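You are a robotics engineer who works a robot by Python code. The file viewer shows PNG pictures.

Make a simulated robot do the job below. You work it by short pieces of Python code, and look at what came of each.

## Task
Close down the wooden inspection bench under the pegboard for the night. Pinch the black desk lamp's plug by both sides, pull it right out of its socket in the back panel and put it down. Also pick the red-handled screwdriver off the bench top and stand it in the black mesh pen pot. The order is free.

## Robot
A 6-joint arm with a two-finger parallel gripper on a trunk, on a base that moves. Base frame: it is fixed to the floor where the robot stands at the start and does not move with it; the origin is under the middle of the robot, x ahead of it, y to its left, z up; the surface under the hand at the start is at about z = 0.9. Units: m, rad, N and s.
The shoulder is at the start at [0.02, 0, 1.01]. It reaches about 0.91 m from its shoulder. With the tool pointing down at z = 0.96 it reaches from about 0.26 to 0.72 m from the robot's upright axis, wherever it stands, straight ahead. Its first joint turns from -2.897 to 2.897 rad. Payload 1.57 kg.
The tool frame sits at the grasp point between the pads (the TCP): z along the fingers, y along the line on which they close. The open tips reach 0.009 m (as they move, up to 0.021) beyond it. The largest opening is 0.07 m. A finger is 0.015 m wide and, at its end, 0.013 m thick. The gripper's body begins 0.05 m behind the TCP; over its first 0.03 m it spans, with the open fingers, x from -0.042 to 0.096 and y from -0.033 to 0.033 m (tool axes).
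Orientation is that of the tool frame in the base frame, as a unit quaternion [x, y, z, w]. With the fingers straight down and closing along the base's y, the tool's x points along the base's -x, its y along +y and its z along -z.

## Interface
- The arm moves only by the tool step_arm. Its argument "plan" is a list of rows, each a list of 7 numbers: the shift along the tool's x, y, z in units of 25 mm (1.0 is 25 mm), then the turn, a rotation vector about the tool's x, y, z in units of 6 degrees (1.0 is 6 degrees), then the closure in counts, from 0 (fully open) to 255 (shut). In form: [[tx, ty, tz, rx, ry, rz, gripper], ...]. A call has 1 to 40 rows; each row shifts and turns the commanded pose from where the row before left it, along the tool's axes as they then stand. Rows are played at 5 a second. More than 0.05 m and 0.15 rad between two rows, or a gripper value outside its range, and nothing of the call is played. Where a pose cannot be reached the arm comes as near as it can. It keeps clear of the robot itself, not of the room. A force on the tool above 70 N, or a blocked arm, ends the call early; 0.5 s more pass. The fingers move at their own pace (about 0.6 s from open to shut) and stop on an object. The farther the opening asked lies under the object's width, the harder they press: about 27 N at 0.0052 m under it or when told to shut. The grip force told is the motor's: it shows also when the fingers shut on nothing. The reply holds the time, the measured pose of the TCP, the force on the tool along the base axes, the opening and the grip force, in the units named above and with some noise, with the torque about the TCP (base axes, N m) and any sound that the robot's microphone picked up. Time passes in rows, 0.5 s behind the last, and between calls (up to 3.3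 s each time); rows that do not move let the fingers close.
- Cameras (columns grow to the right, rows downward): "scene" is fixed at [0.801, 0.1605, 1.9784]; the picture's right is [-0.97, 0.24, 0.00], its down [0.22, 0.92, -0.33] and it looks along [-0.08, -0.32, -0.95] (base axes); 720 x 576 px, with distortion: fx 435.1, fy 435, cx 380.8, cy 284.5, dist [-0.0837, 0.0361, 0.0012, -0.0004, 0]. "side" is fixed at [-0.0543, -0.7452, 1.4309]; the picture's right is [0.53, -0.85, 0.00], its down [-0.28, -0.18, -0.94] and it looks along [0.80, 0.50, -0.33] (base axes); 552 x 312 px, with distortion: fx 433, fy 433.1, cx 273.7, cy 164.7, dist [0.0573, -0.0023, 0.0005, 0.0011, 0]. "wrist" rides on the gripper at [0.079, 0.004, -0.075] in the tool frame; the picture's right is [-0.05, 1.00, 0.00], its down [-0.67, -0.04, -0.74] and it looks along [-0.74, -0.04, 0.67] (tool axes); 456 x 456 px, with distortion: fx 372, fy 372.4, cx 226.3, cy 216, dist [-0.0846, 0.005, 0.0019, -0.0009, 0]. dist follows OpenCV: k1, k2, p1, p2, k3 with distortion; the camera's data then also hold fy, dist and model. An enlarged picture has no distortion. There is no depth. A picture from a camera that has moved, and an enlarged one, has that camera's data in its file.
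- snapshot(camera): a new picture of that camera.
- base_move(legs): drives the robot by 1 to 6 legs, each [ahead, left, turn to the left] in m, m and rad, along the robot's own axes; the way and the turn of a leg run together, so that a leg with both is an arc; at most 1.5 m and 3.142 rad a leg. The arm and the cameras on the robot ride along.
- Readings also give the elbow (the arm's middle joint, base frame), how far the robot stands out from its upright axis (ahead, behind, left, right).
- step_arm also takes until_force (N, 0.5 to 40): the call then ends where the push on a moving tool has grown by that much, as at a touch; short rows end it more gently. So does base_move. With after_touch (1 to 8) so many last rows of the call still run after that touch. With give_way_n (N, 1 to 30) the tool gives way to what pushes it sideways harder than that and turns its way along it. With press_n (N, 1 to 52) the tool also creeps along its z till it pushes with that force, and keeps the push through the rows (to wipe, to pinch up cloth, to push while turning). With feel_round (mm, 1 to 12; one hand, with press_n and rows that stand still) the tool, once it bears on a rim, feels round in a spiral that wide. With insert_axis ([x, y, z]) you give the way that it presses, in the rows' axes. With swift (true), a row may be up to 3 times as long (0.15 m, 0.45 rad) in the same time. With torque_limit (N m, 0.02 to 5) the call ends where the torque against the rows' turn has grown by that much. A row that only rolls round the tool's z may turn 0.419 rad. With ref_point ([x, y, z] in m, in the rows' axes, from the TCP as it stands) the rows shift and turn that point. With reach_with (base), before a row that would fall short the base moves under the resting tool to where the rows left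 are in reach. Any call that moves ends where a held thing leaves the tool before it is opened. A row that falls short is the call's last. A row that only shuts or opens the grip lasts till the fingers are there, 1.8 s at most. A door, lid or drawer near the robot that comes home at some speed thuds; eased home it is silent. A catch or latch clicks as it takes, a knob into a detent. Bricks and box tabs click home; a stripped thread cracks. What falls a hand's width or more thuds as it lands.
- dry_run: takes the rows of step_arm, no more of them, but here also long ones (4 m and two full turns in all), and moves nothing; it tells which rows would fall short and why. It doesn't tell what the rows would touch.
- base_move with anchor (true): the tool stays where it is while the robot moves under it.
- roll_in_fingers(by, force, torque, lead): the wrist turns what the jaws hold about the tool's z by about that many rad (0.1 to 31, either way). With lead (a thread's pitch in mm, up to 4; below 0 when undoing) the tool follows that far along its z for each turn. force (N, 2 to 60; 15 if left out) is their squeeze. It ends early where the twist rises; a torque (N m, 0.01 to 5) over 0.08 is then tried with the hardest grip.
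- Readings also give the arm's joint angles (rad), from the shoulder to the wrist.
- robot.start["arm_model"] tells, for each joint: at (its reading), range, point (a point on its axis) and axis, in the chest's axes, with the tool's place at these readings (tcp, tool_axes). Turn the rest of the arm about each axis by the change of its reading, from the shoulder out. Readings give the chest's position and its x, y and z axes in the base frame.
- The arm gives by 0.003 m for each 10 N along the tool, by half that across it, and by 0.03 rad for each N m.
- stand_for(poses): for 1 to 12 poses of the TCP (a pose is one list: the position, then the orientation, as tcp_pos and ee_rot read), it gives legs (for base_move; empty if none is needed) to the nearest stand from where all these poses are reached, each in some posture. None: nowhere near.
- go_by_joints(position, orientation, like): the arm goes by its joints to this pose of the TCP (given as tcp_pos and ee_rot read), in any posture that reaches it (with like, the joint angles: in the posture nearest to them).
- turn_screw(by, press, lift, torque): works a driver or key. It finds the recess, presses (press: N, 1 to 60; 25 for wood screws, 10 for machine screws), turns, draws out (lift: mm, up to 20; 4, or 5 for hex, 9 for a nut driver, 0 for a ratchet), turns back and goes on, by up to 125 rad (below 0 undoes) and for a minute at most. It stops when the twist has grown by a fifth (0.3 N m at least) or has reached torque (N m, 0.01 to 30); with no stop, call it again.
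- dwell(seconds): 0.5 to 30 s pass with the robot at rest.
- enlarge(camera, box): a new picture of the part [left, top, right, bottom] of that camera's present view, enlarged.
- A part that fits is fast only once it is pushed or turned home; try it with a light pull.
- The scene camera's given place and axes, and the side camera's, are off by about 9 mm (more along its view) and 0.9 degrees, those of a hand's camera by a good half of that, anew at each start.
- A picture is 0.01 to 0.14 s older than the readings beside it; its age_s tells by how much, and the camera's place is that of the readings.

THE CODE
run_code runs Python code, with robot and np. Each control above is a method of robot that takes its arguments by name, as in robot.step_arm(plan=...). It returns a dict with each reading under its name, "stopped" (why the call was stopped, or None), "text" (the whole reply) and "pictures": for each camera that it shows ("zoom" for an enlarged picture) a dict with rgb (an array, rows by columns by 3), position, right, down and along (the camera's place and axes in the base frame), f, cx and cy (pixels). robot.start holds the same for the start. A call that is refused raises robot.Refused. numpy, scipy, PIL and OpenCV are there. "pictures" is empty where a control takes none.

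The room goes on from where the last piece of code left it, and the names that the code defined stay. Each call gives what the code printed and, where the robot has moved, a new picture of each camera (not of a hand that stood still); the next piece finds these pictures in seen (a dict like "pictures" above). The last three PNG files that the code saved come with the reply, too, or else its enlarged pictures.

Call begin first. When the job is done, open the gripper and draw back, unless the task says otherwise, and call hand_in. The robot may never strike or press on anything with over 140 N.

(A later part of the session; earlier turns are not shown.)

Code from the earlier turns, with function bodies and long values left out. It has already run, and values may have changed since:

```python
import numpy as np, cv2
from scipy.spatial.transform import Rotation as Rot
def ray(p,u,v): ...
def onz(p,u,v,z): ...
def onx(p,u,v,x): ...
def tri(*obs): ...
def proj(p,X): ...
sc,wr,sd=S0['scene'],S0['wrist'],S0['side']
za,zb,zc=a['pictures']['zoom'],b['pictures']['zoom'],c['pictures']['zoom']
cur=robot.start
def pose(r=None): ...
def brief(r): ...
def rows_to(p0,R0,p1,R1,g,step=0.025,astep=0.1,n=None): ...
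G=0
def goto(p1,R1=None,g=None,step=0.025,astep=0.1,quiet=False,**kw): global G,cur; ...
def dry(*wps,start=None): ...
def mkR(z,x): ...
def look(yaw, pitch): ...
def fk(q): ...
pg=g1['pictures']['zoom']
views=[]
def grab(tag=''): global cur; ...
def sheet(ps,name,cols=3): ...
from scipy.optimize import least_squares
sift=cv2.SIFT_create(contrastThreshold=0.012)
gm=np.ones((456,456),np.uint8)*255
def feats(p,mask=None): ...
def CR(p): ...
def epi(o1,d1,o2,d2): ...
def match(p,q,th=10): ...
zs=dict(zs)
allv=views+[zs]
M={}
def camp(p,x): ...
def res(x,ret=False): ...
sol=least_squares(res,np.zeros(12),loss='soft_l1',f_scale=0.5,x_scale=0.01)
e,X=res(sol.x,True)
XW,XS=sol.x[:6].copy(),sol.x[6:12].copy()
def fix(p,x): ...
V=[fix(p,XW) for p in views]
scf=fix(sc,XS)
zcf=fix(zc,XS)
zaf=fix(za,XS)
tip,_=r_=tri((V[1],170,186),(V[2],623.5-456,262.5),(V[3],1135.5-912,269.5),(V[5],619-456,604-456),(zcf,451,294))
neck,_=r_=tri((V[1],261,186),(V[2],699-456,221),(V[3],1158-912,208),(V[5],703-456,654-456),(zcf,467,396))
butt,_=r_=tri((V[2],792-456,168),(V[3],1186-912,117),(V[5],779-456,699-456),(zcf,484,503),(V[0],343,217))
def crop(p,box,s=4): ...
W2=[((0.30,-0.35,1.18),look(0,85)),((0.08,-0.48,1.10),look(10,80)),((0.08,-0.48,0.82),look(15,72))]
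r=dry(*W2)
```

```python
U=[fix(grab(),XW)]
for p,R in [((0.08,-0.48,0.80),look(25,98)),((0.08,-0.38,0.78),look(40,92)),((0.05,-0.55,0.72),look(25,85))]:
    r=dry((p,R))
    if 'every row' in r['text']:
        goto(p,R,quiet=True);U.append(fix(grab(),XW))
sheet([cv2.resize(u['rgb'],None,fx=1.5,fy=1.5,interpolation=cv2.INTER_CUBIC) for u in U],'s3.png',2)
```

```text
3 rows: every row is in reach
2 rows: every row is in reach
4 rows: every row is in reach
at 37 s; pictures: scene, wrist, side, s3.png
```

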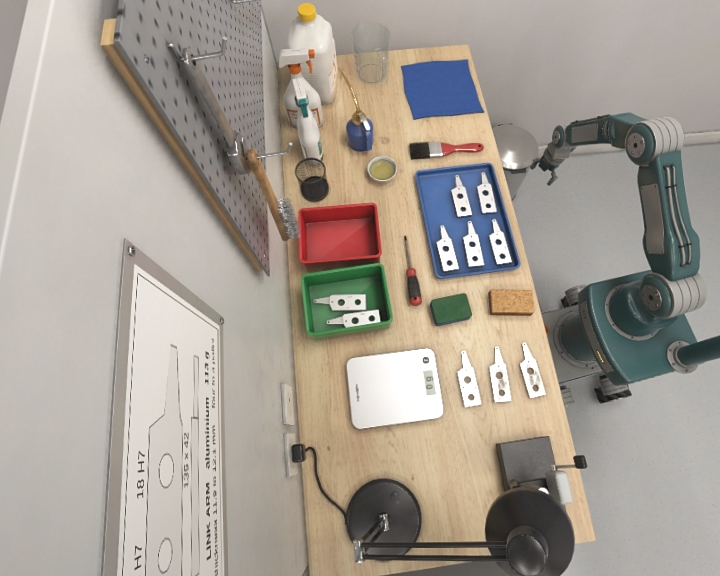

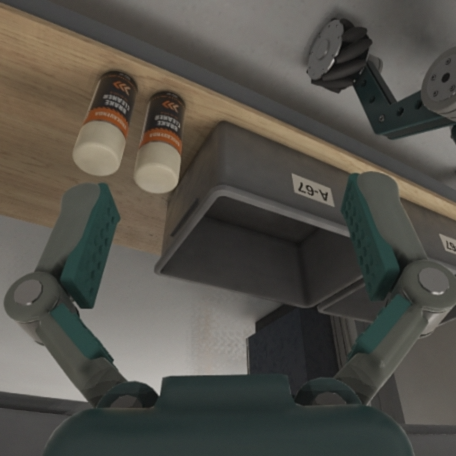

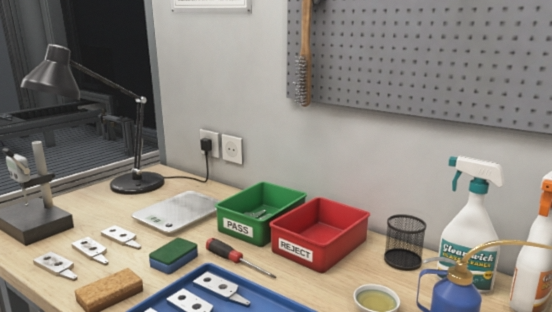

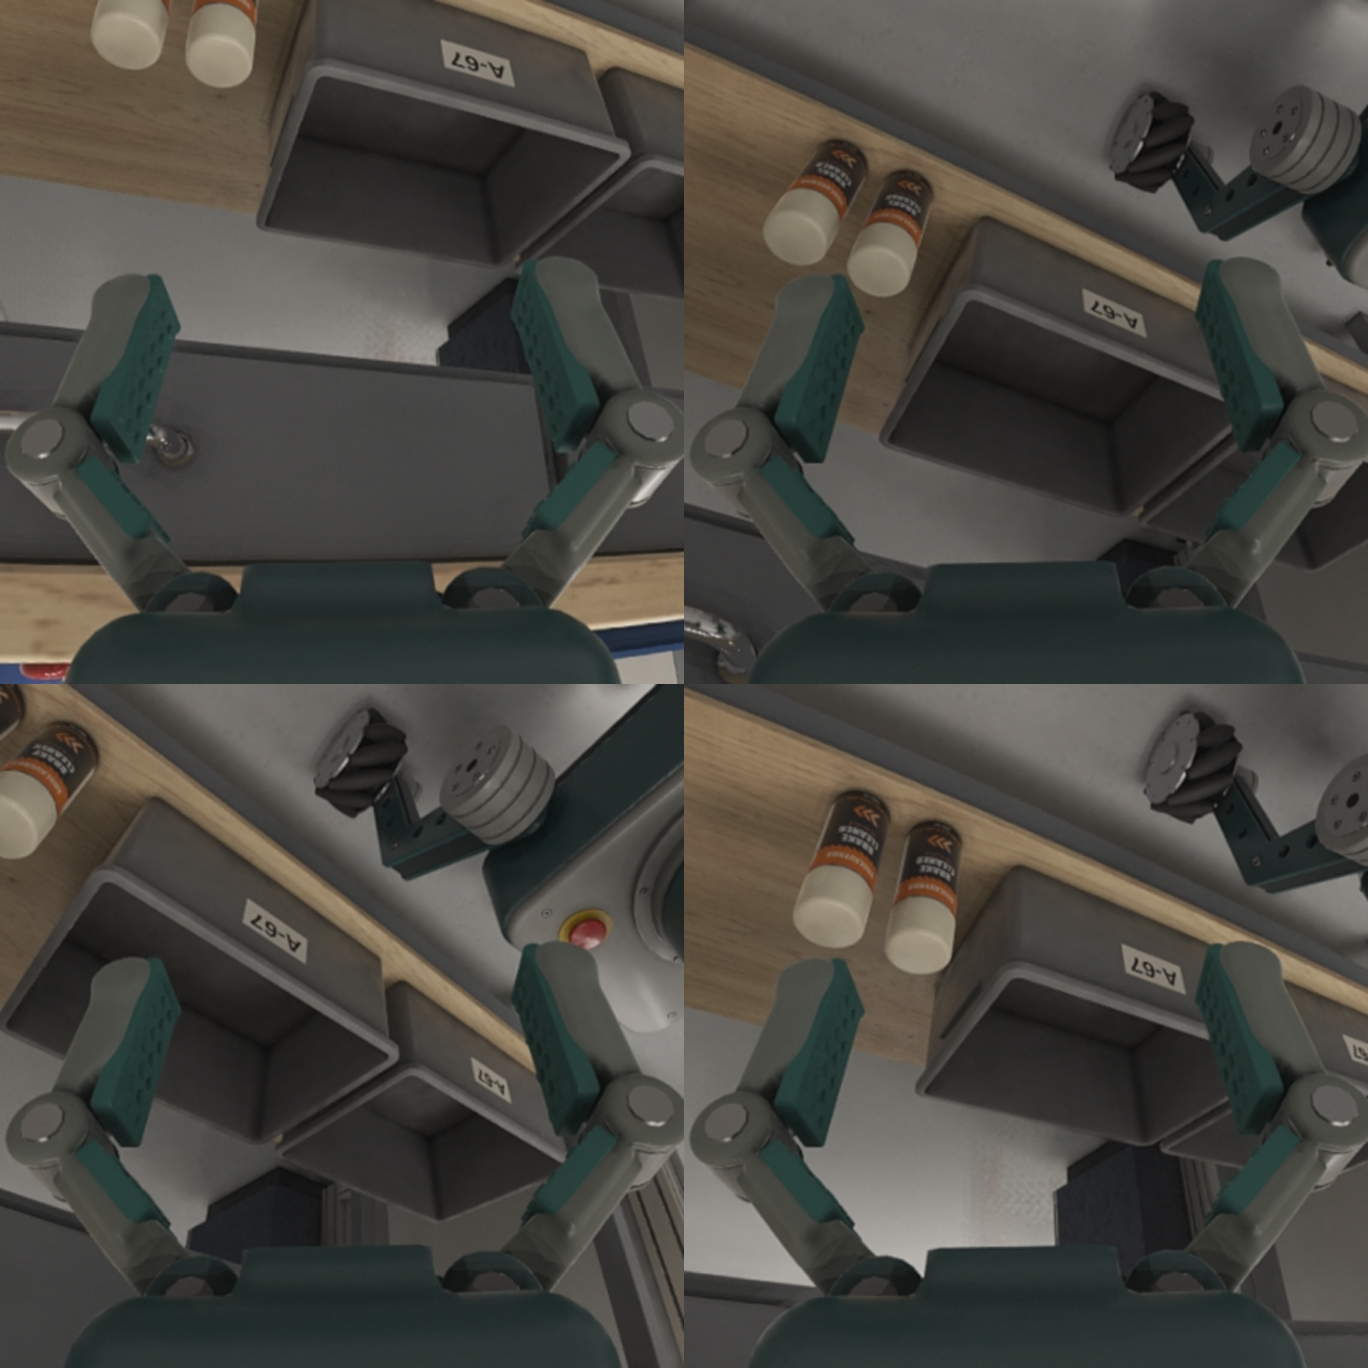

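```python
def o(k,x,y): return (U[k],(x-684*(k%2)+.5)/1.5-.5,(y-684*(k//2)+.5)/1.5-.5)
print('box bottom corner',tri(o(1,982,217),o(2,154,797),o(3,1017,868)))
print('box top corner',tri(o(0,316,63),o(1,966,287),o(2,100,870),o(3,1010,964)))
print('box top corner2',tri(o(0,628,150),o(2,397,1052)))
print('label',tri(o(0,477,63),o(1,1114,313),o(2,275,931),o(3,1153,969)))
print('wheel hub',tri(o(1,1130,138),o(2,337,757),o(3,1170,760)))
print('knee',tri(o(1,1222,238),o(2,403,878),o(3,1262,891)))
print('hip',tri(o(1,1277,128),o(2,472,765),o(3,1352,800)))
print('handle foot',tri(o(0,177,447),o(1,738,660)))
zsh=tri(o(1,982,217),o(2,154,797),o(3,1017,868))[0][2]
for a_ in [o(1,684,44),o(1,1000,196),o(1,1368,378),o(2,90,695),o(2,520,1040),o(3,684,695),o(3,1200,905)]: print('shelf',onz(*a_,zsh))
for a_ in [o(2,510,940),o(2,515,915),o(2,640,1030),o(2,587,930)]:
    print('body',[onz(*a_,z) for z in (0.25,0.3,0.35,0.4)])
print('estop',tri(o(2,587,930),(fix(pg,XS),178,287)))
print('lamp top',tri((scf,527,552),(sd,57,47)),'lamp elbow',tri((scf,359,551),(sd,142,100)))
print('gauge knob',tri((scf,580,462),(sd,2,150)))
```

```text
box bottom corner (array([ 0.3646, -0.4301,  0.2626]), [0.0018, 0.0013, 0.0009])
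box top corner (array([ 0.3603, -0.4384,  0.4208]), [0.0025, 0.0024, 0.0047, 0.0011])
box top corner2 (array([ 0.3943, -0.0599,  0.426 ]), [0.0002, 0.0002])
label (array([ 0.3797, -0.249 ,  0.3502]), [0.0005, 0.0018, 0.0013, 0.0004])
wheel hub (array([ 0.2657, -0.2445,  0.0606]), [0.0032, 0.006, 0.003])
knee (array([ 0.2722, -0.1431,  0.2742]), [0.005, 0.0013, 0.0045])
hip (array([ 0.1077, -0.214 ,  0.3586]), [0.0017, 0.0011, 0.0007])
handle foot (array([ 0.3277, -0.5257,  0.7951]), [0.0012, 0.0012])
shelf [ 0.2814 -0.8002  0.2626]
shelf [ 0.3275 -0.421   0.2626]
shelf [0.397  0.2436 0.2626]
shelf [ 0.3015 -0.528   0.2626]
shelf [0.3923 0.2219 0.2626]
shelf [ 0.2841 -0.7912  0.2626]
shelf [ 0.333  -0.1936  0.2626]
body [array([0.268 , 0.0558, 0.25  ]), array([0.2474, 0.0157, 0.3   ]), array([ 0.2267, -0.0243,  0.35  ]), array([ 0.206 , -0.0644,  0.4   ])]
body [array([0.2351, 0.0278, 0.25  ]), array([ 0.2171, -0.0099,  0.3   ]), array([ 0.1992, -0.0476,  0.35  ]), array([ 0.1813, -0.0854,  0.4   ])]
body [array([0.2599, 0.3795, 0.25  ]), array([0.2399, 0.3126, 0.3   ]), array([0.2199, 0.2457, 0.35  ]), array([0.1999, 0.1789, 0.4   ])]
body [array([0.1896, 0.1276, 0.25  ]), array([0.1754, 0.0816, 0.3   ]), array([0.1612, 0.0356, 0.35  ]), array([ 0.1471, -0.0104,  0.4   ])]
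estop (array([ 0.1277, -0.067 ,  0.4633]), [0.0021, 0.0021])
lamp top (array([0.6395, 0.3398, 1.3405]), [0.0007, 0.0007]) lamp elbow (array([0.8712, 0.3185, 1.1699]), [0.0027, 0.0027])
gauge knob (array([0.4366, 0.2867, 1.1265]), [0.0039, 0.0039])
at 37 s; pictures: none, as the robot has not moved
```

```python
print(cur['stands out'])
goto((0.05,-0.50,1.0),look(10,88),quiet=True)
goto((0.05,-0.48,1.05),look(-90,105))
B=fix(grab(),XW)
```

```text
[0.365, 0.373, 0.321, 0.607]
stopped None | time_s 44.2 | tcp_pos [0.0494, -0.4822, 1.0489] | ee_rot [0.704, 0.698, 0.092, -0.092] | force [-0.7, 0.2, 0.0] | torque [-0.02, 0.0, 0.02] | width 0.0694 | gripper_force 0.1 | joint angles [1.517, 0.417, 0.0, 1.511, 0.016, 1.475, 0.061] | elbow [0.0293, -0.182, 1.3231] | robot x, y, heading [0.0012, 0.0019, -0.002] | 
  >> ["joints allow a turn about the tool's z of: [2.793, -2.967]"]
at 45 s; pictures: scene, wrist, side
```

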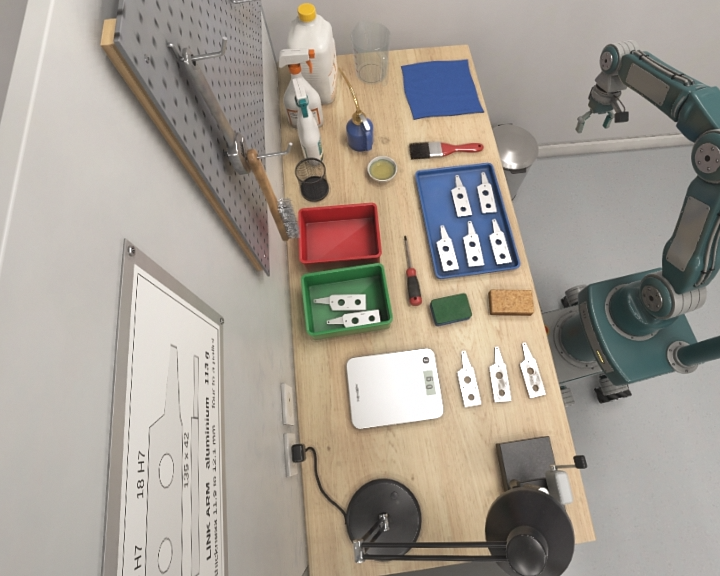

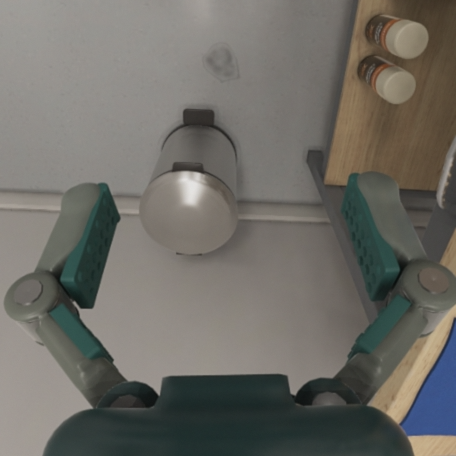

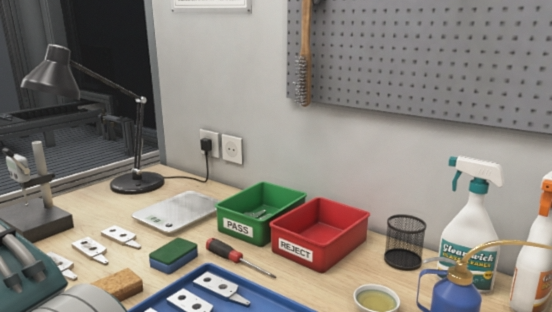

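```python
pedal=onz(B,198,110,0.02);print(pedal,onz(B,315,152,0.0),onz(B,324,184,0.2626),onz(B,358,2,0.2626))
goto((0.20,-0.42,1.20),look(-70,95),quiet=True)
goto((0.42,0.0,1.20),look(-20,90),quiet=True)
if pedal[1]<-0.75:
    cur=robot.base_move(legs=[[0,0,-0.107],[0,-0.31,0]]);brief(cur)
```

```text
[-0.0683 -0.7662  0.02  ] [ 0.3026 -0.9319  0.    ] [ 0.2758 -0.9089  0.2626] [ 0.3169 -0.4735  0.2626]
stopped None | time_s 55.0 | tcp_pos [0.3824, -0.3561, 1.2] | ee_rot [0.226, 0.974, 0.001, -0.003] | force [0.0, -0.5, -0.3] | torque [0.02, 0.02, 0.01] | width 0.0694 | gripper_force 0.0 | joint angles [0.003, 0.003, 0.0, 1.618, -0.002, 1.524, 0.344] | elbow [0.027, -0.3136, 1.3719] | robot x, y, heading [-0.0311, -0.3062, -0.111] |
at 55 s; pictures: scene, wrist, side
```

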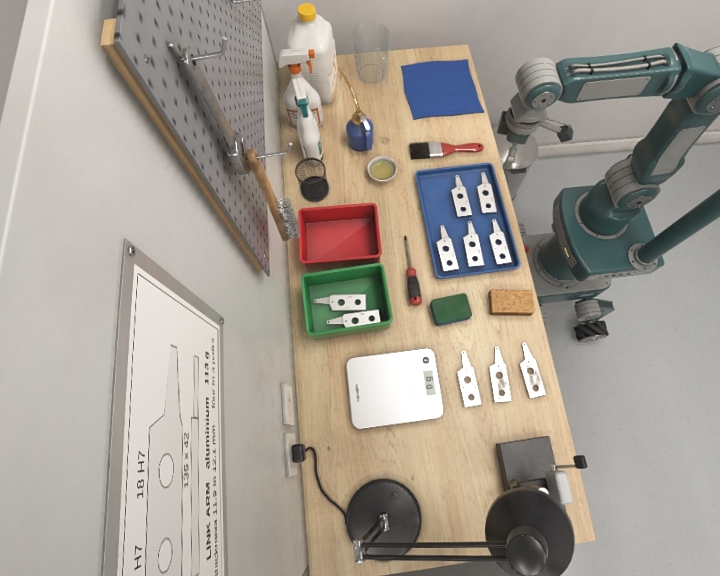

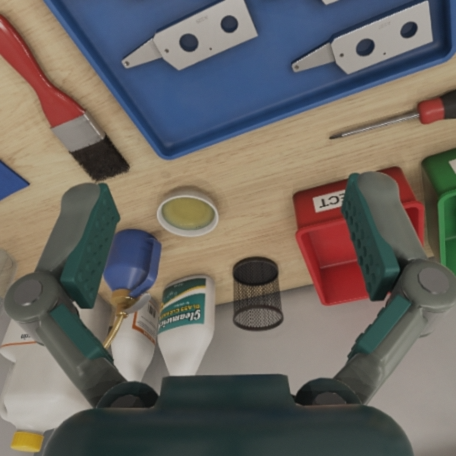

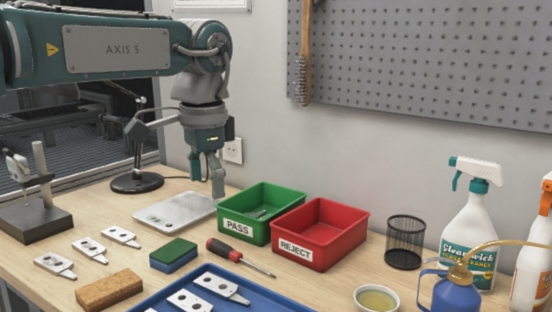

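```python
cur=robot.base_move(legs=[[0.05,0,0]],until_force=10);brief(cur)
P=fix(grab(),XW)
pot=np.array([0.8193,-0.5435,0.996])
def mark(p,pts,s=2,box=None):
    im=cv2.resize(p['rgb'],None,fx=s,fy=s,interpolation=cv2.INTER_CUBIC)
    for X in pts:
        u,v=(proj(p,X)+.5)*s-.5
        if abs(u)<1e4 and abs(v)<1e4: cv2.circle(im,(int(round(u)),int(round(v))),2,(0,255,255),-1)
    return im
ring=lambda c,r,n=16:[np.array(c)+[r*np.cos(t),r*np.sin(t),0] for t in np.linspace(0,2*np.pi,n,endpoint=False)]
sheet([mark(P,[tip,neck,butt]+ring(pot,0.04)+ring([*pot[:2],0.903],0.04))],'s4.png',1)
ax=(tip-butt);ax/=np.linalg.norm(ax);print(ax,np.degrees(np.arctan2(-ax[1],-ax[0])))
Rp=look(84.1,117)
dry(((0.62,-0.16,1.05),Rp),((0.6225,-0.185,0.925),Rp),((0.58,-0.25,1.19),Rp),((0.62,-0.42,1.20),look(-15,27)),((0.819,-0.543,1.18),look(-15,27)),((0.819,-0.543,1.06),look(-15,27)))
```

```text
stopped None | time_s 56.8 | tcp_pos [0.4332, -0.3568, 1.1991] | ee_rot [0.226, 0.974, -0.001, -0.002] | force [-0.1, -0.4, -0.3] | torque [0.0, -0.02, -0.01] | width 0.0694 | gripper_force 0.2 | joint angles [0.002, 0.003, 0.0, 1.618, -0.002, 1.524, 0.344] | elbow [0.0754, -0.3172, 1.3687] | robot x, y, heading [0.0176, -0.3111, -0.11] | 
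[-0.1014 -0.9933 -0.056 ] 84.171013760621
35 rows: every row is in reach
at 57 s; pictures: scene, wrist, side, s4.png
```

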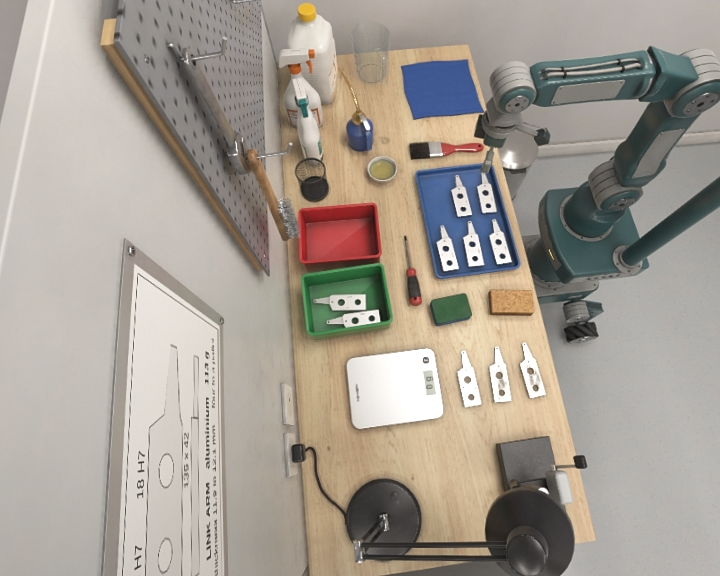

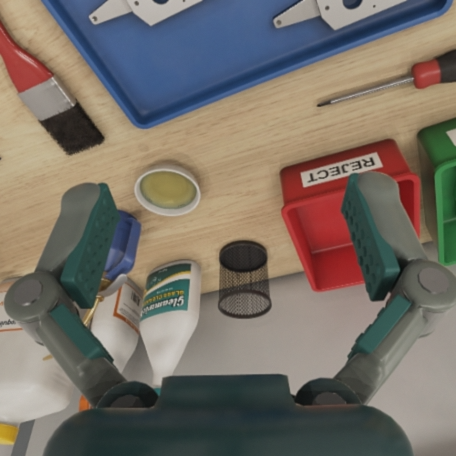

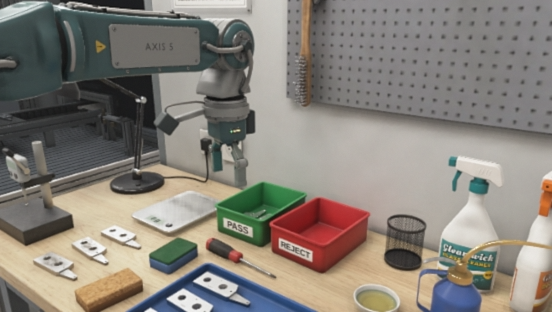

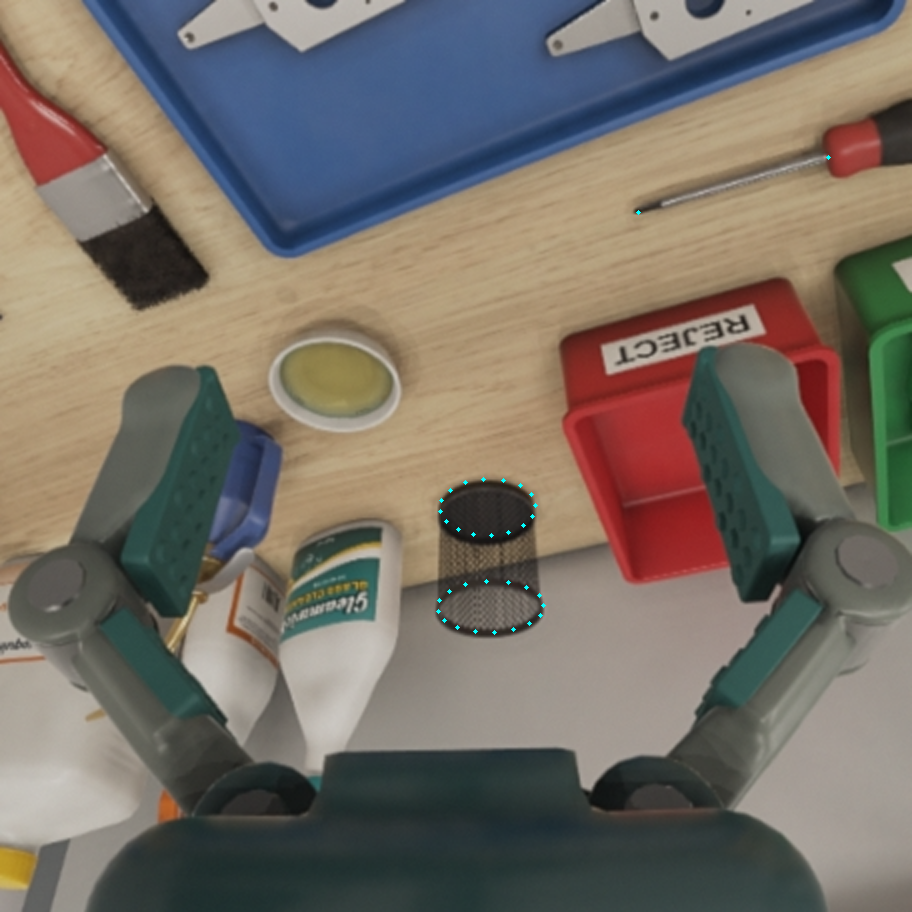

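```python
goto((0.52,-0.45,1.20),look(-20,62),quiet=True);P1=fix(grab(),XW)
goto((0.55,-0.32,1.20),look(-45,65),quiet=True);P2=fix(grab(),XW)
goto((0.60,-0.17,1.12),Rp,quiet=True)
goto((0.6245,-0.165,0.99),Rp,g=60);P3=fix(grab(),XW)
grasp=neck-ax*0.055;print(grasp)
sheet([mark(P1,ring(pot,0.04),1.5),mark(P2,ring(pot,0.04),1.5),mark(P3,[tip,neck,butt,grasp],1.5)],'s5.png',3)
```

```text
stopped None | time_s 69.4 | tcp_pos [0.6249, -0.1658, 0.9911] | ee_rot [-0.652, 0.722, -0.155, -0.174] | force [-0.1, 0.9, 0.6] | torque [0.01, 0.02, 0.01] | width 0.0536 | gripper_force 0.0 | joint angles [-0.48, 0.801, 0.0, 1.072, -0.414, 1.501, -1.019] | elbow [0.3009, -0.2102, 1.2335] | robot x, y, heading [0.0171, -0.3128, -0.11] | 
  >> ["joints allow a turn about the tool's z of: [4.014, -1.92]"]
[ 0.6225 -0.1851  0.9174]
at 70 s; pictures: scene, wrist, side
```

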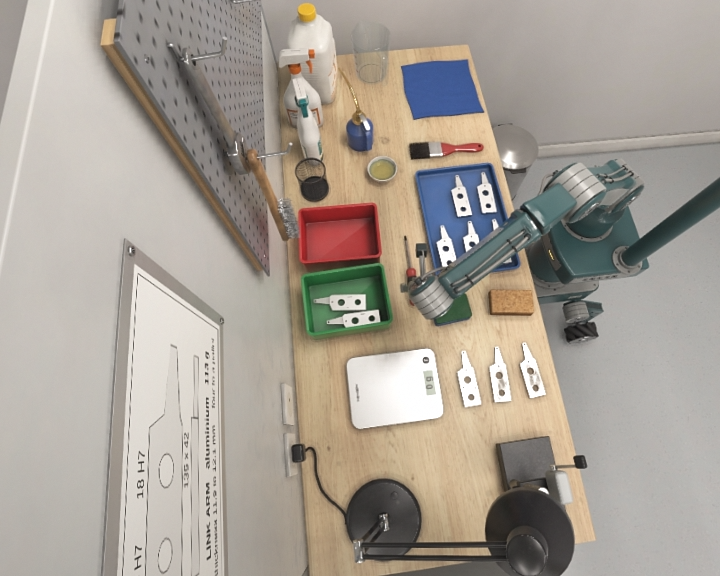

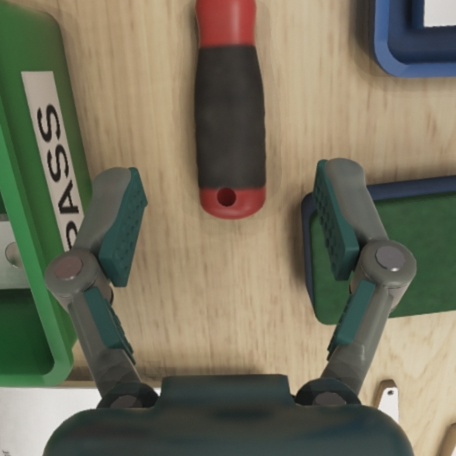

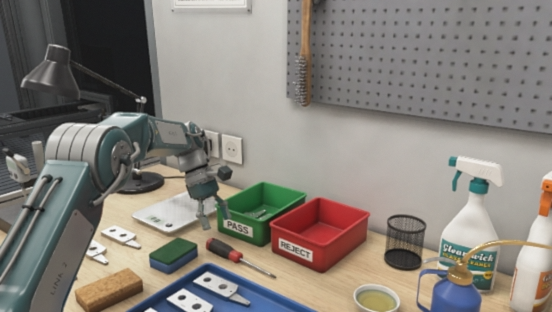

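View /workdir/runs/start0/s5.png

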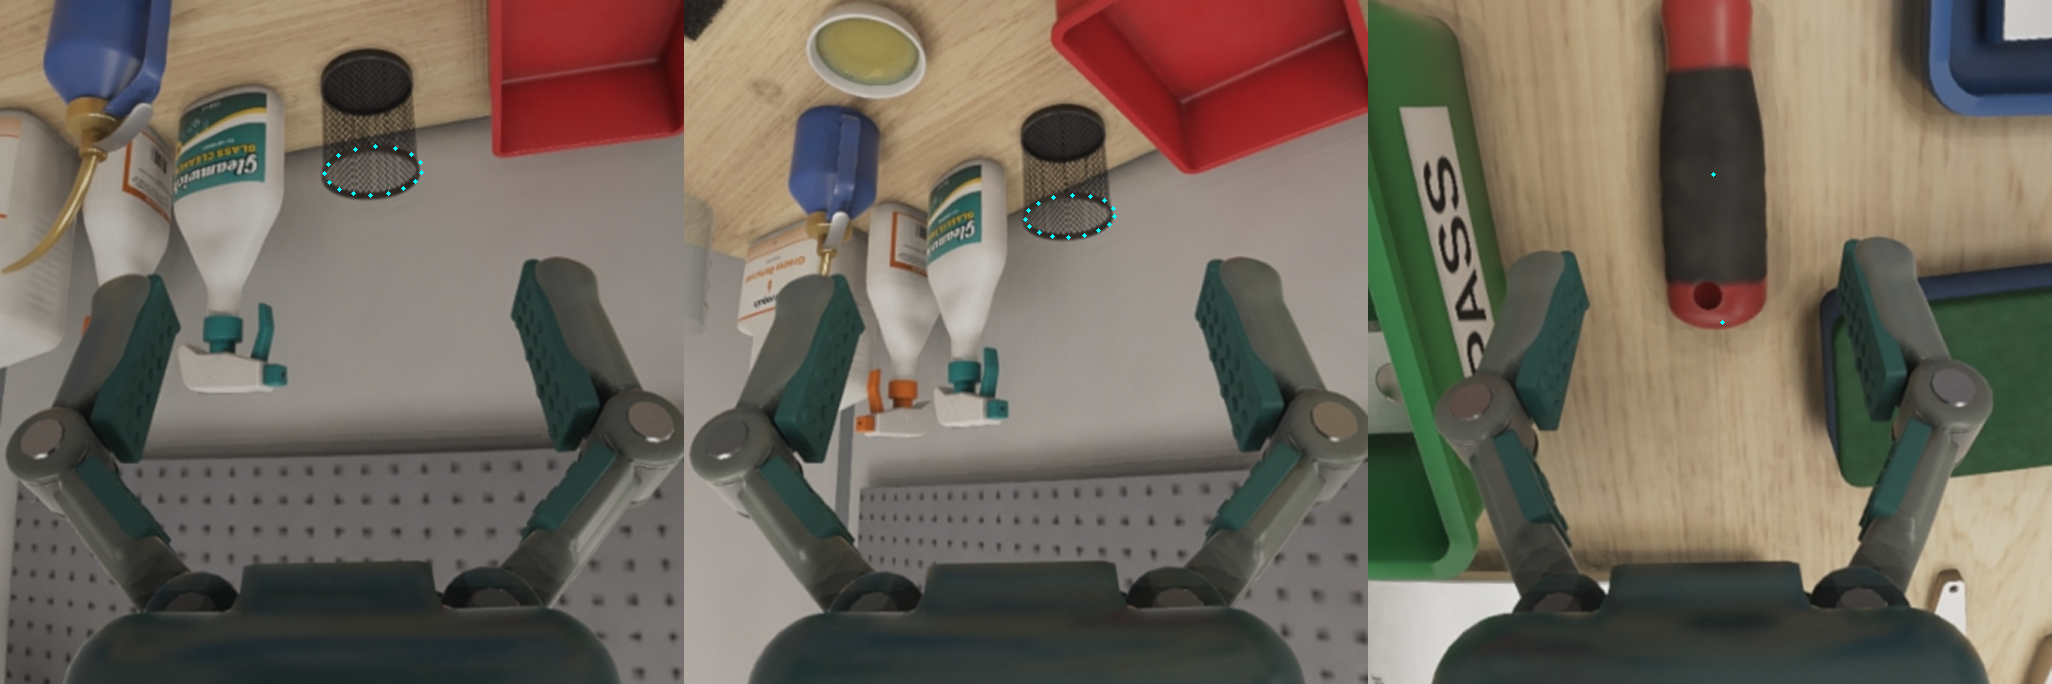

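```python
print('nozzle',tri((P1,283/1.5,376/1.5),(P2,316/1.5,408/1.5)))
print('trigger',tri((P1,263/1.5,304/1.5),(P2,306/1.5,348/1.5)))
print('bottle side',onx(P1,283/1.5,150/1.5,0.81))
print('oil thumb',tri((P1,147/1.5,108/1.5),(P2,158/1.5,214/1.5)))
print('handle w',onz(P3,195.5,116,0.917),onz(P3,264.5,116,0.917))
zt=Rp.apply([0,0,1]);gp=grasp-zt*0.009;print(gp)
goto(gp-zt*0.03,Rp,g=70,step=0.012,until_force=6)
goto(gp,Rp,step=0.006,until_force=5)
```

```text
nozzle (array([ 0.7953, -0.6134,  1.1622]), [0.0011, 0.0011])
trigger (array([ 0.8033, -0.6364,  1.1014]), [0.0002, 0.0002])
bottle side [ 0.81   -0.6226  0.9601]
oil thumb (array([ 0.6427, -0.6238,  1.0219]), [0.0008, 0.0008])
handle w [ 0.6381 -0.1873  0.917 ] [ 0.607  -0.1827  0.917 ]
[ 0.623  -0.181   0.9254]
stopped None | time_s 71.9 | tcp_pos [0.6232, -0.1677, 0.9513] | ee_rot [-0.652, 0.722, -0.154, -0.174] | force [0.5, 0.1, 0.0] | torque [-0.03, 0.0, -0.02] | width 0.0507 | gripper_force 0.0 | joint angles [-0.478, 0.831, 0.0, 1.131, -0.419, 1.421, -0.986] | elbow [0.3094, -0.2059, 1.2272] | robot x, y, heading [0.017, -0.3128, -0.11] | 
  >> ["joints allow a turn about the tool's z of: [3.84, -1.92]"]
stopped None | time_s 73.4 | tcp_pos [0.6241, -0.1814, 0.9268] | ee_rot [-0.651, 0.722, -0.16, -0.173] | force [0.2, -0.3, -0.3] | torque [-0.05, -0.03, -0.03] | width 0.0507 | gripper_force 0.1 | joint angles [-0.461, 0.84, 0.0, 1.189, -0.435, 1.349, -0.969] | elbow [0.3148, -0.2134, 1.2244] | robot x, y, heading [0.017, -0.3128, -0.11] | 
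  >> ["joints allow a turn about the tool's z of: [3.84, -1.92]"]
at 73 s; pictures: scene, wrist, side
```

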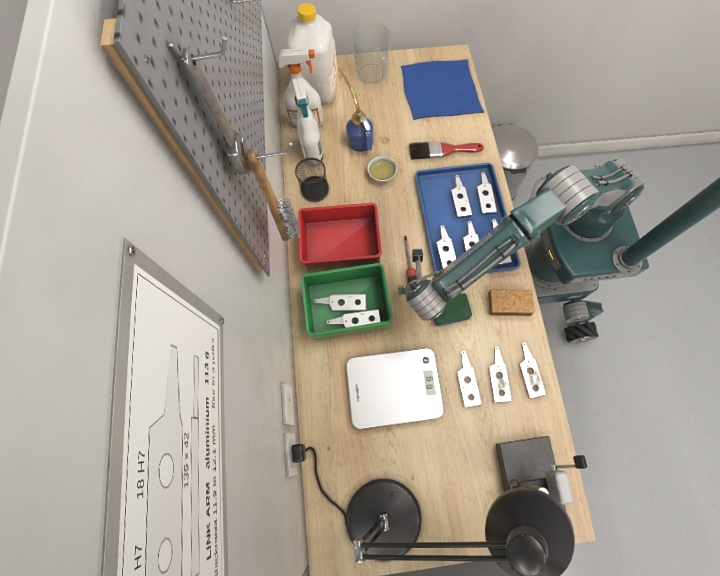

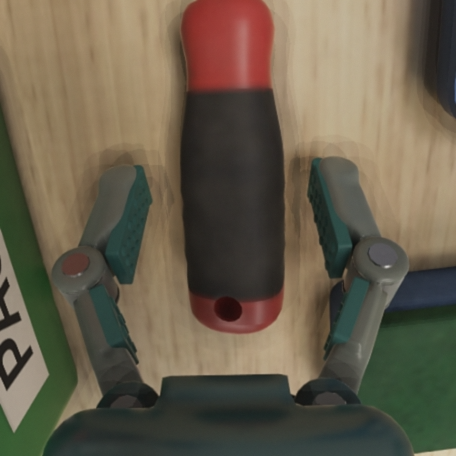

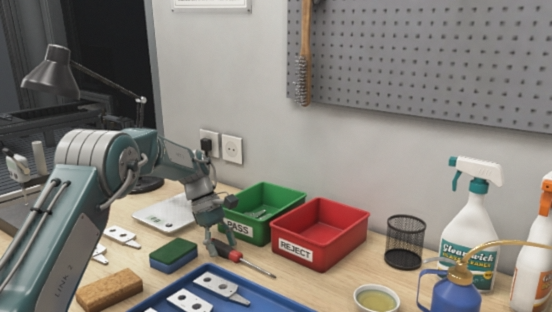

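```python
goto(gp+[-0.0005,0,-0.001],Rp,step=0.006,until_force=5,quiet=True)
def grip(gs):
    global cur,G
    cur=robot.step_arm(plan=[[0,0,0,0,0,0,int(g)] for g in gs]);G=int(gs[-1]);brief(cur)
grip([100,120,135,150,170,255,255])
pg_,Rg_=pose()
tipT=Rg_.inv().apply(tip-pg_);buttT=Rg_.inv().apply(butt-pg_);print(tipT,buttT)
Hg=fix(grab(),XW)
goto(pg_+[0,0,0.05],step=0.01)
```

```text
stopped None | time_s 76.0 | tcp_pos [0.6232, -0.18, 0.925] | ee_rot [-0.651, 0.723, -0.155, -0.172] | force [0.0, -0.2, -0.6] | torque [0.03, -0.01, -0.01] | width 0.0333 | gripper_force 26.1 | joint angles [-0.461, 0.838, 0.0, 1.196, -0.429, 1.344, -0.967] | elbow [0.3148, -0.2134, 1.2244] | robot x, y, heading [0.017, -0.3128, -0.11] | 
  >> ['mean force: [-0.09, 0.12, -0.09]', "joints allow a turn about the tool's z of: [3.84, -1.92]"]
[0.1365 0.0005 0.0871] [-0.0397  0.0011 -0.0146]
stopped None | time_s 78.2 | tcp_pos [0.6216, -0.1809, 0.9729] | ee_rot [-0.651, 0.723, -0.155, -0.172] | force [0.5, -1.0, -0.9] | torque [0.02, -0.02, 0.0] | width 0.0333 | gripper_force 26.0 | joint angles [-0.459, 0.787, 0.0, 1.148, -0.421, 1.435, -1.011] | elbow [0.3026, -0.2155, 1.2404] | robot x, y, heading [0.017, -0.3128, -0.11] | 
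  >> ["joints allow a turn about the tool's z of: [4.014, -1.92]"]
at 78 s; pictures: scene, wrist, side
```

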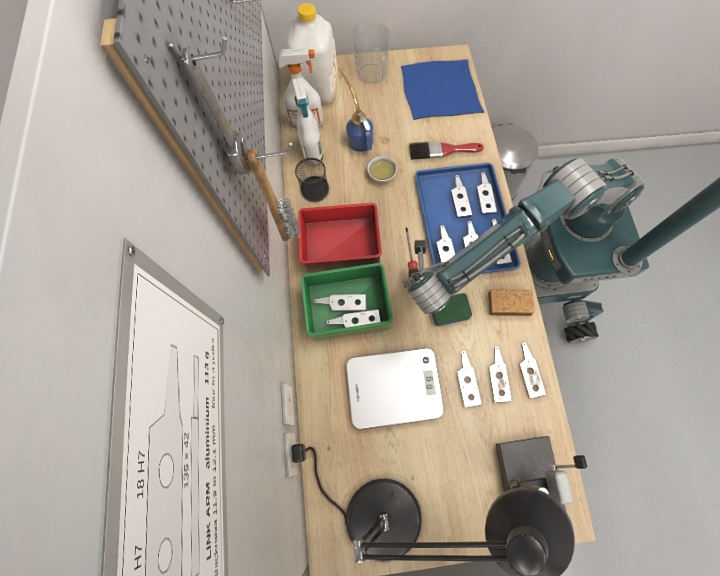

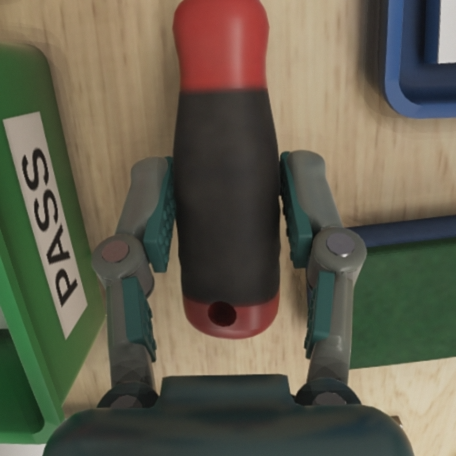

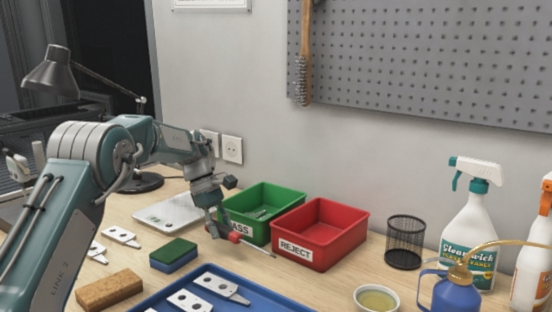

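```python
goto((0.60,-0.22,1.17),step=0.02,quiet=True)
Rv=look(-18,30)
goto((0.64,-0.40,1.20),Rv,step=0.015,astep=0.07)
goto((0.72,-0.49,1.19),Rv,step=0.015)
H1=fix(grab(),XW)
p_,R_=pose();T=p_+R_.apply(tipT);Bt=p_+R_.apply(buttT);print(T,Bt)
z1=robot.enlarge(camera='side',box=[300,30,500,290])['pictures']['zoom']
z2=robot.enlarge(camera='scene',box=[260,60,440,240])['pictures']['zoom']
print(proj(z1,T),proj(z1,pot),proj(fix(z2,XS),T),proj(fix(z2,XS),pot))
```

```text
stopped None | time_s 87.7 | tcp_pos [0.64, -0.4004, 1.2003] | ee_rot [0.137, 0.856, -0.078, 0.493] | force [0.7, -0.3, -1.4] | torque [0.02, 0.02, 0.0] | width 0.0333 | gripper_force 26.0 | joint angles [-0.028, 0.155, 0.0, 1.696, -0.688, 0.325, 0.784] | elbow [0.1293, -0.3211, 1.3618] | robot x, y, heading [0.017, -0.3128, -0.11] | 
  >> ["joints allow a turn about the tool's z of: [2.269, -3.84]"]
stopped None | time_s 90.1 | tcp_pos [0.7226, -0.4918, 1.1909] | ee_rot [0.133, 0.853, -0.078, 0.498] | force [0.1, 1.0, -1.0] | torque [0.02, -0.01, 0.0] | width 0.0333 | gripper_force 26.3 | joint angles [0.127, 0.422, 0.0, 1.356, -0.209, 0.314, 0.236] | elbow [0.2127, -0.3553, 1.3241] | robot x, y, heading [0.017, -0.3128, -0.11] | 
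  >> ["joints allow a turn about the tool's z of: [2.793, -3.142]"]
[ 0.7303 -0.4935  1.0291] [ 0.7295 -0.4926  1.2325]
[321.4329 230.2362] [364.0861 234.4531] [349.4232 367.652 ] [237.5908 361.2204]
at 91 s; pictures: scene, wrist, side, 097_zoom.png, 098_zoom.png
```

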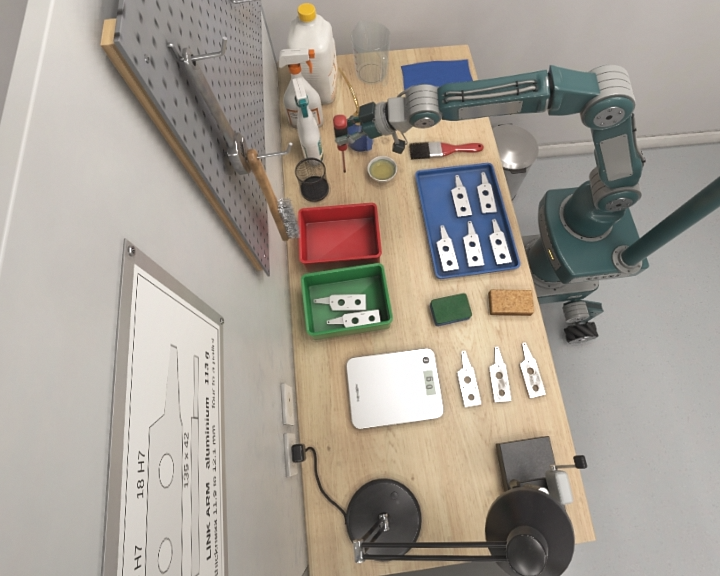

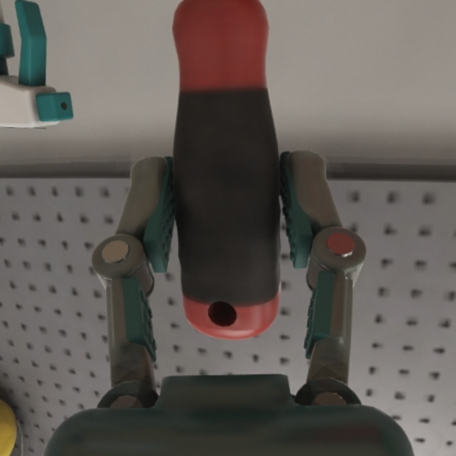

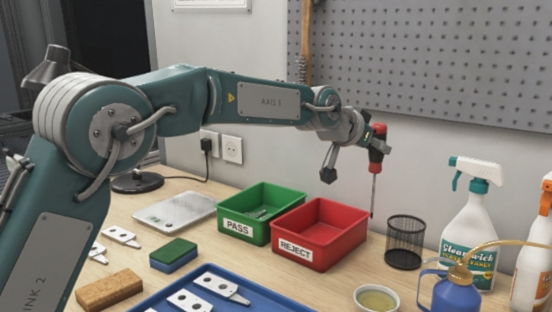

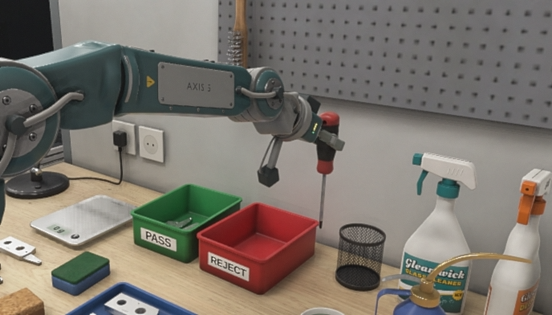

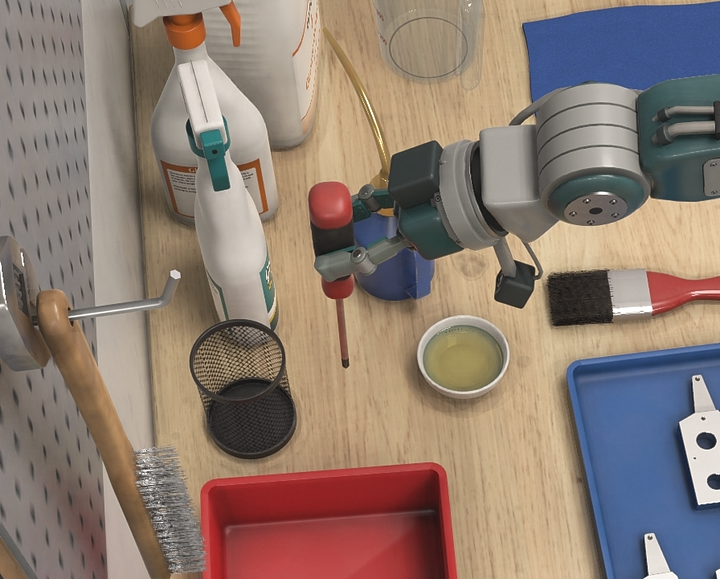

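```python
tipT=tipT+R_.inv().apply([0.002,0,0])
def tip_to(X,R,**kw): return goto(np.array(X)-R.apply(tipT),R,**kw)
hd=np.array([np.cos(np.radians(-18)),np.sin(np.radians(-18)),0]);lf=np.array([-hd[1],hd[0],0])
lean=lambda deg: Rot.from_rotvec(-hd*np.radians(deg))*Rv
print(lean(27).apply(buttT-tipT))
Tf=np.array([*pot[:2],0.915])-0.030*lf
dry((pot+[0,0,0.025]-Rv.apply(tipT),Rv),(pot-[0,0,0.04]-lean(10).apply(tipT),lean(10)),(Tf-lean(27).apply(tipT),lean(27)),(Tf-lean(27).apply(tipT)-hd*0.08+[0,0,0.03],lean(27)))
tip_to(pot+[0,0,0.025],Rv,step=0.012,quiet=True)
tip_to(pot+[0,0,-0.015],Rv,step=0.006,until_force=3)
def looks():
    global z1,z2
    p_,R_=pose();T=p_+R_.apply(tipT)
    z1=robot.enlarge(camera='side',box=[300,130,500,280])['pictures']['zoom']
    z2=robot.enlarge(camera='scene',box=[265,110,400,220])['pictures']['zoom']
    print(T,proj(z1,T),proj(fix(z2,XS),T))
looks()
```

```text
[0.0268 0.0884 0.1813]
8 rows: every row is in reach
stopped None | time_s 95.0 | tcp_pos [0.8109, -0.5422, 1.1437] | ee_rot [0.137, 0.855, -0.077, 0.494] | force [0.3, 1.0, -1.6] | torque [-0.02, 0.03, 0.0] | width 0.0333 | gripper_force 26.0 | joint angles [0.171, 0.771, 0.0, 0.911, -0.072, 0.41, 0.086] | elbow [0.3043, -0.3933, 1.2432] | robot x, y, heading [0.017, -0.3128, -0.11] | 
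  >> ["joints allow a turn about the tool's z of: [2.967, -2.967]"]
[ 0.8201 -0.5434  0.982 ] [293.3611 208.4775] [251.0046 339.7893]
at 95 s; pictures: scene, wrist, side, 103_zoom.png, 104_zoom.png
```

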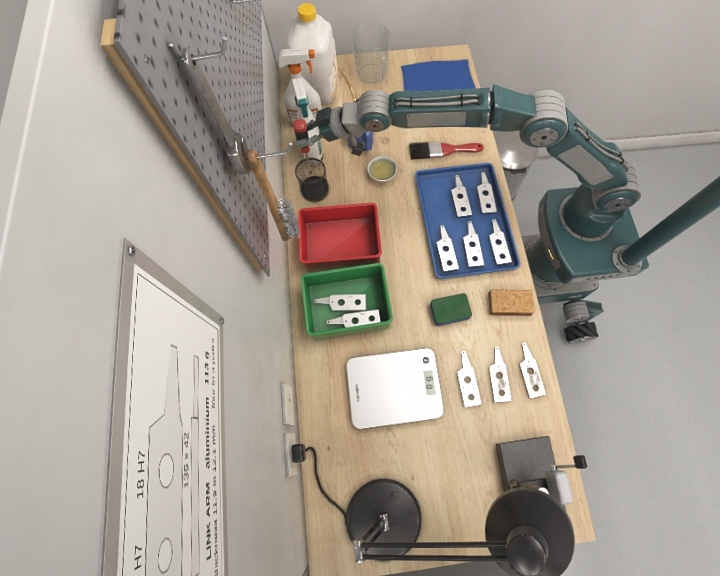

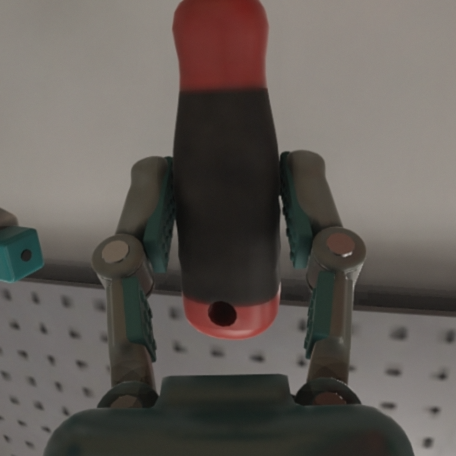

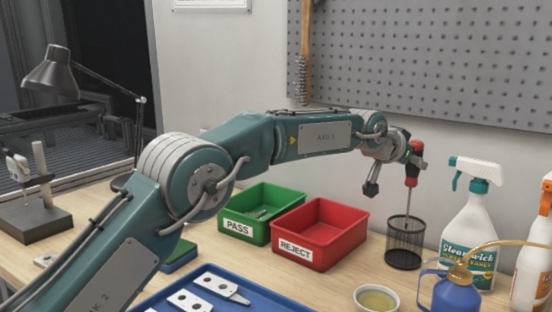

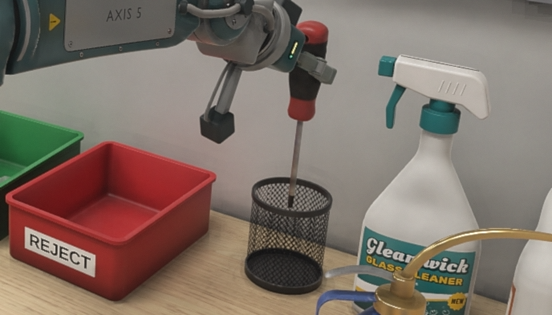

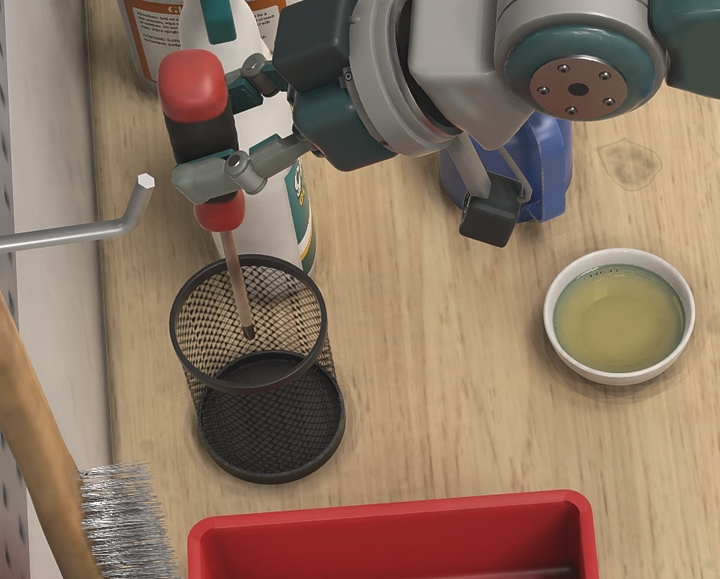

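```python
c0=np.array([*pot[:2],0])
tip_to(c0-0.008*lf+[0,0,0.955],lean(12),step=0.006,astep=0.035,until_force=3,quiet=True)
if not cur['stopped']: tip_to(c0-0.029*lf+[0,0,0.918],lean(26),step=0.006,astep=0.035,until_force=3)
looks()
```

```text
stopped None | time_s 99.4 | tcp_pos [0.824, -0.5018, 1.065] | ee_rot [0.019, 0.85, -0.27, 0.451] | force [0.3, 0.2, -0.4] | torque [0.0, -0.02, 0.01] | width 0.0333 | gripper_force 25.7 | joint angles [0.042, 0.838, 0.0, 1.037, -1.105, 0.408, 0.747] | elbow [0.3276, -0.3569, 1.223] | robot x, y, heading [0.017, -0.3128, -0.11] | 
  >> ["joints allow a turn about the tool's z of: [2.269, -3.665]"]
[ 0.8113 -0.5718  0.9194] [312.1471 272.3228] [273.6876 359.0853]
at 99 s; pictures: scene, wrist, side, 108_zoom.png, 109_zoom.png
```

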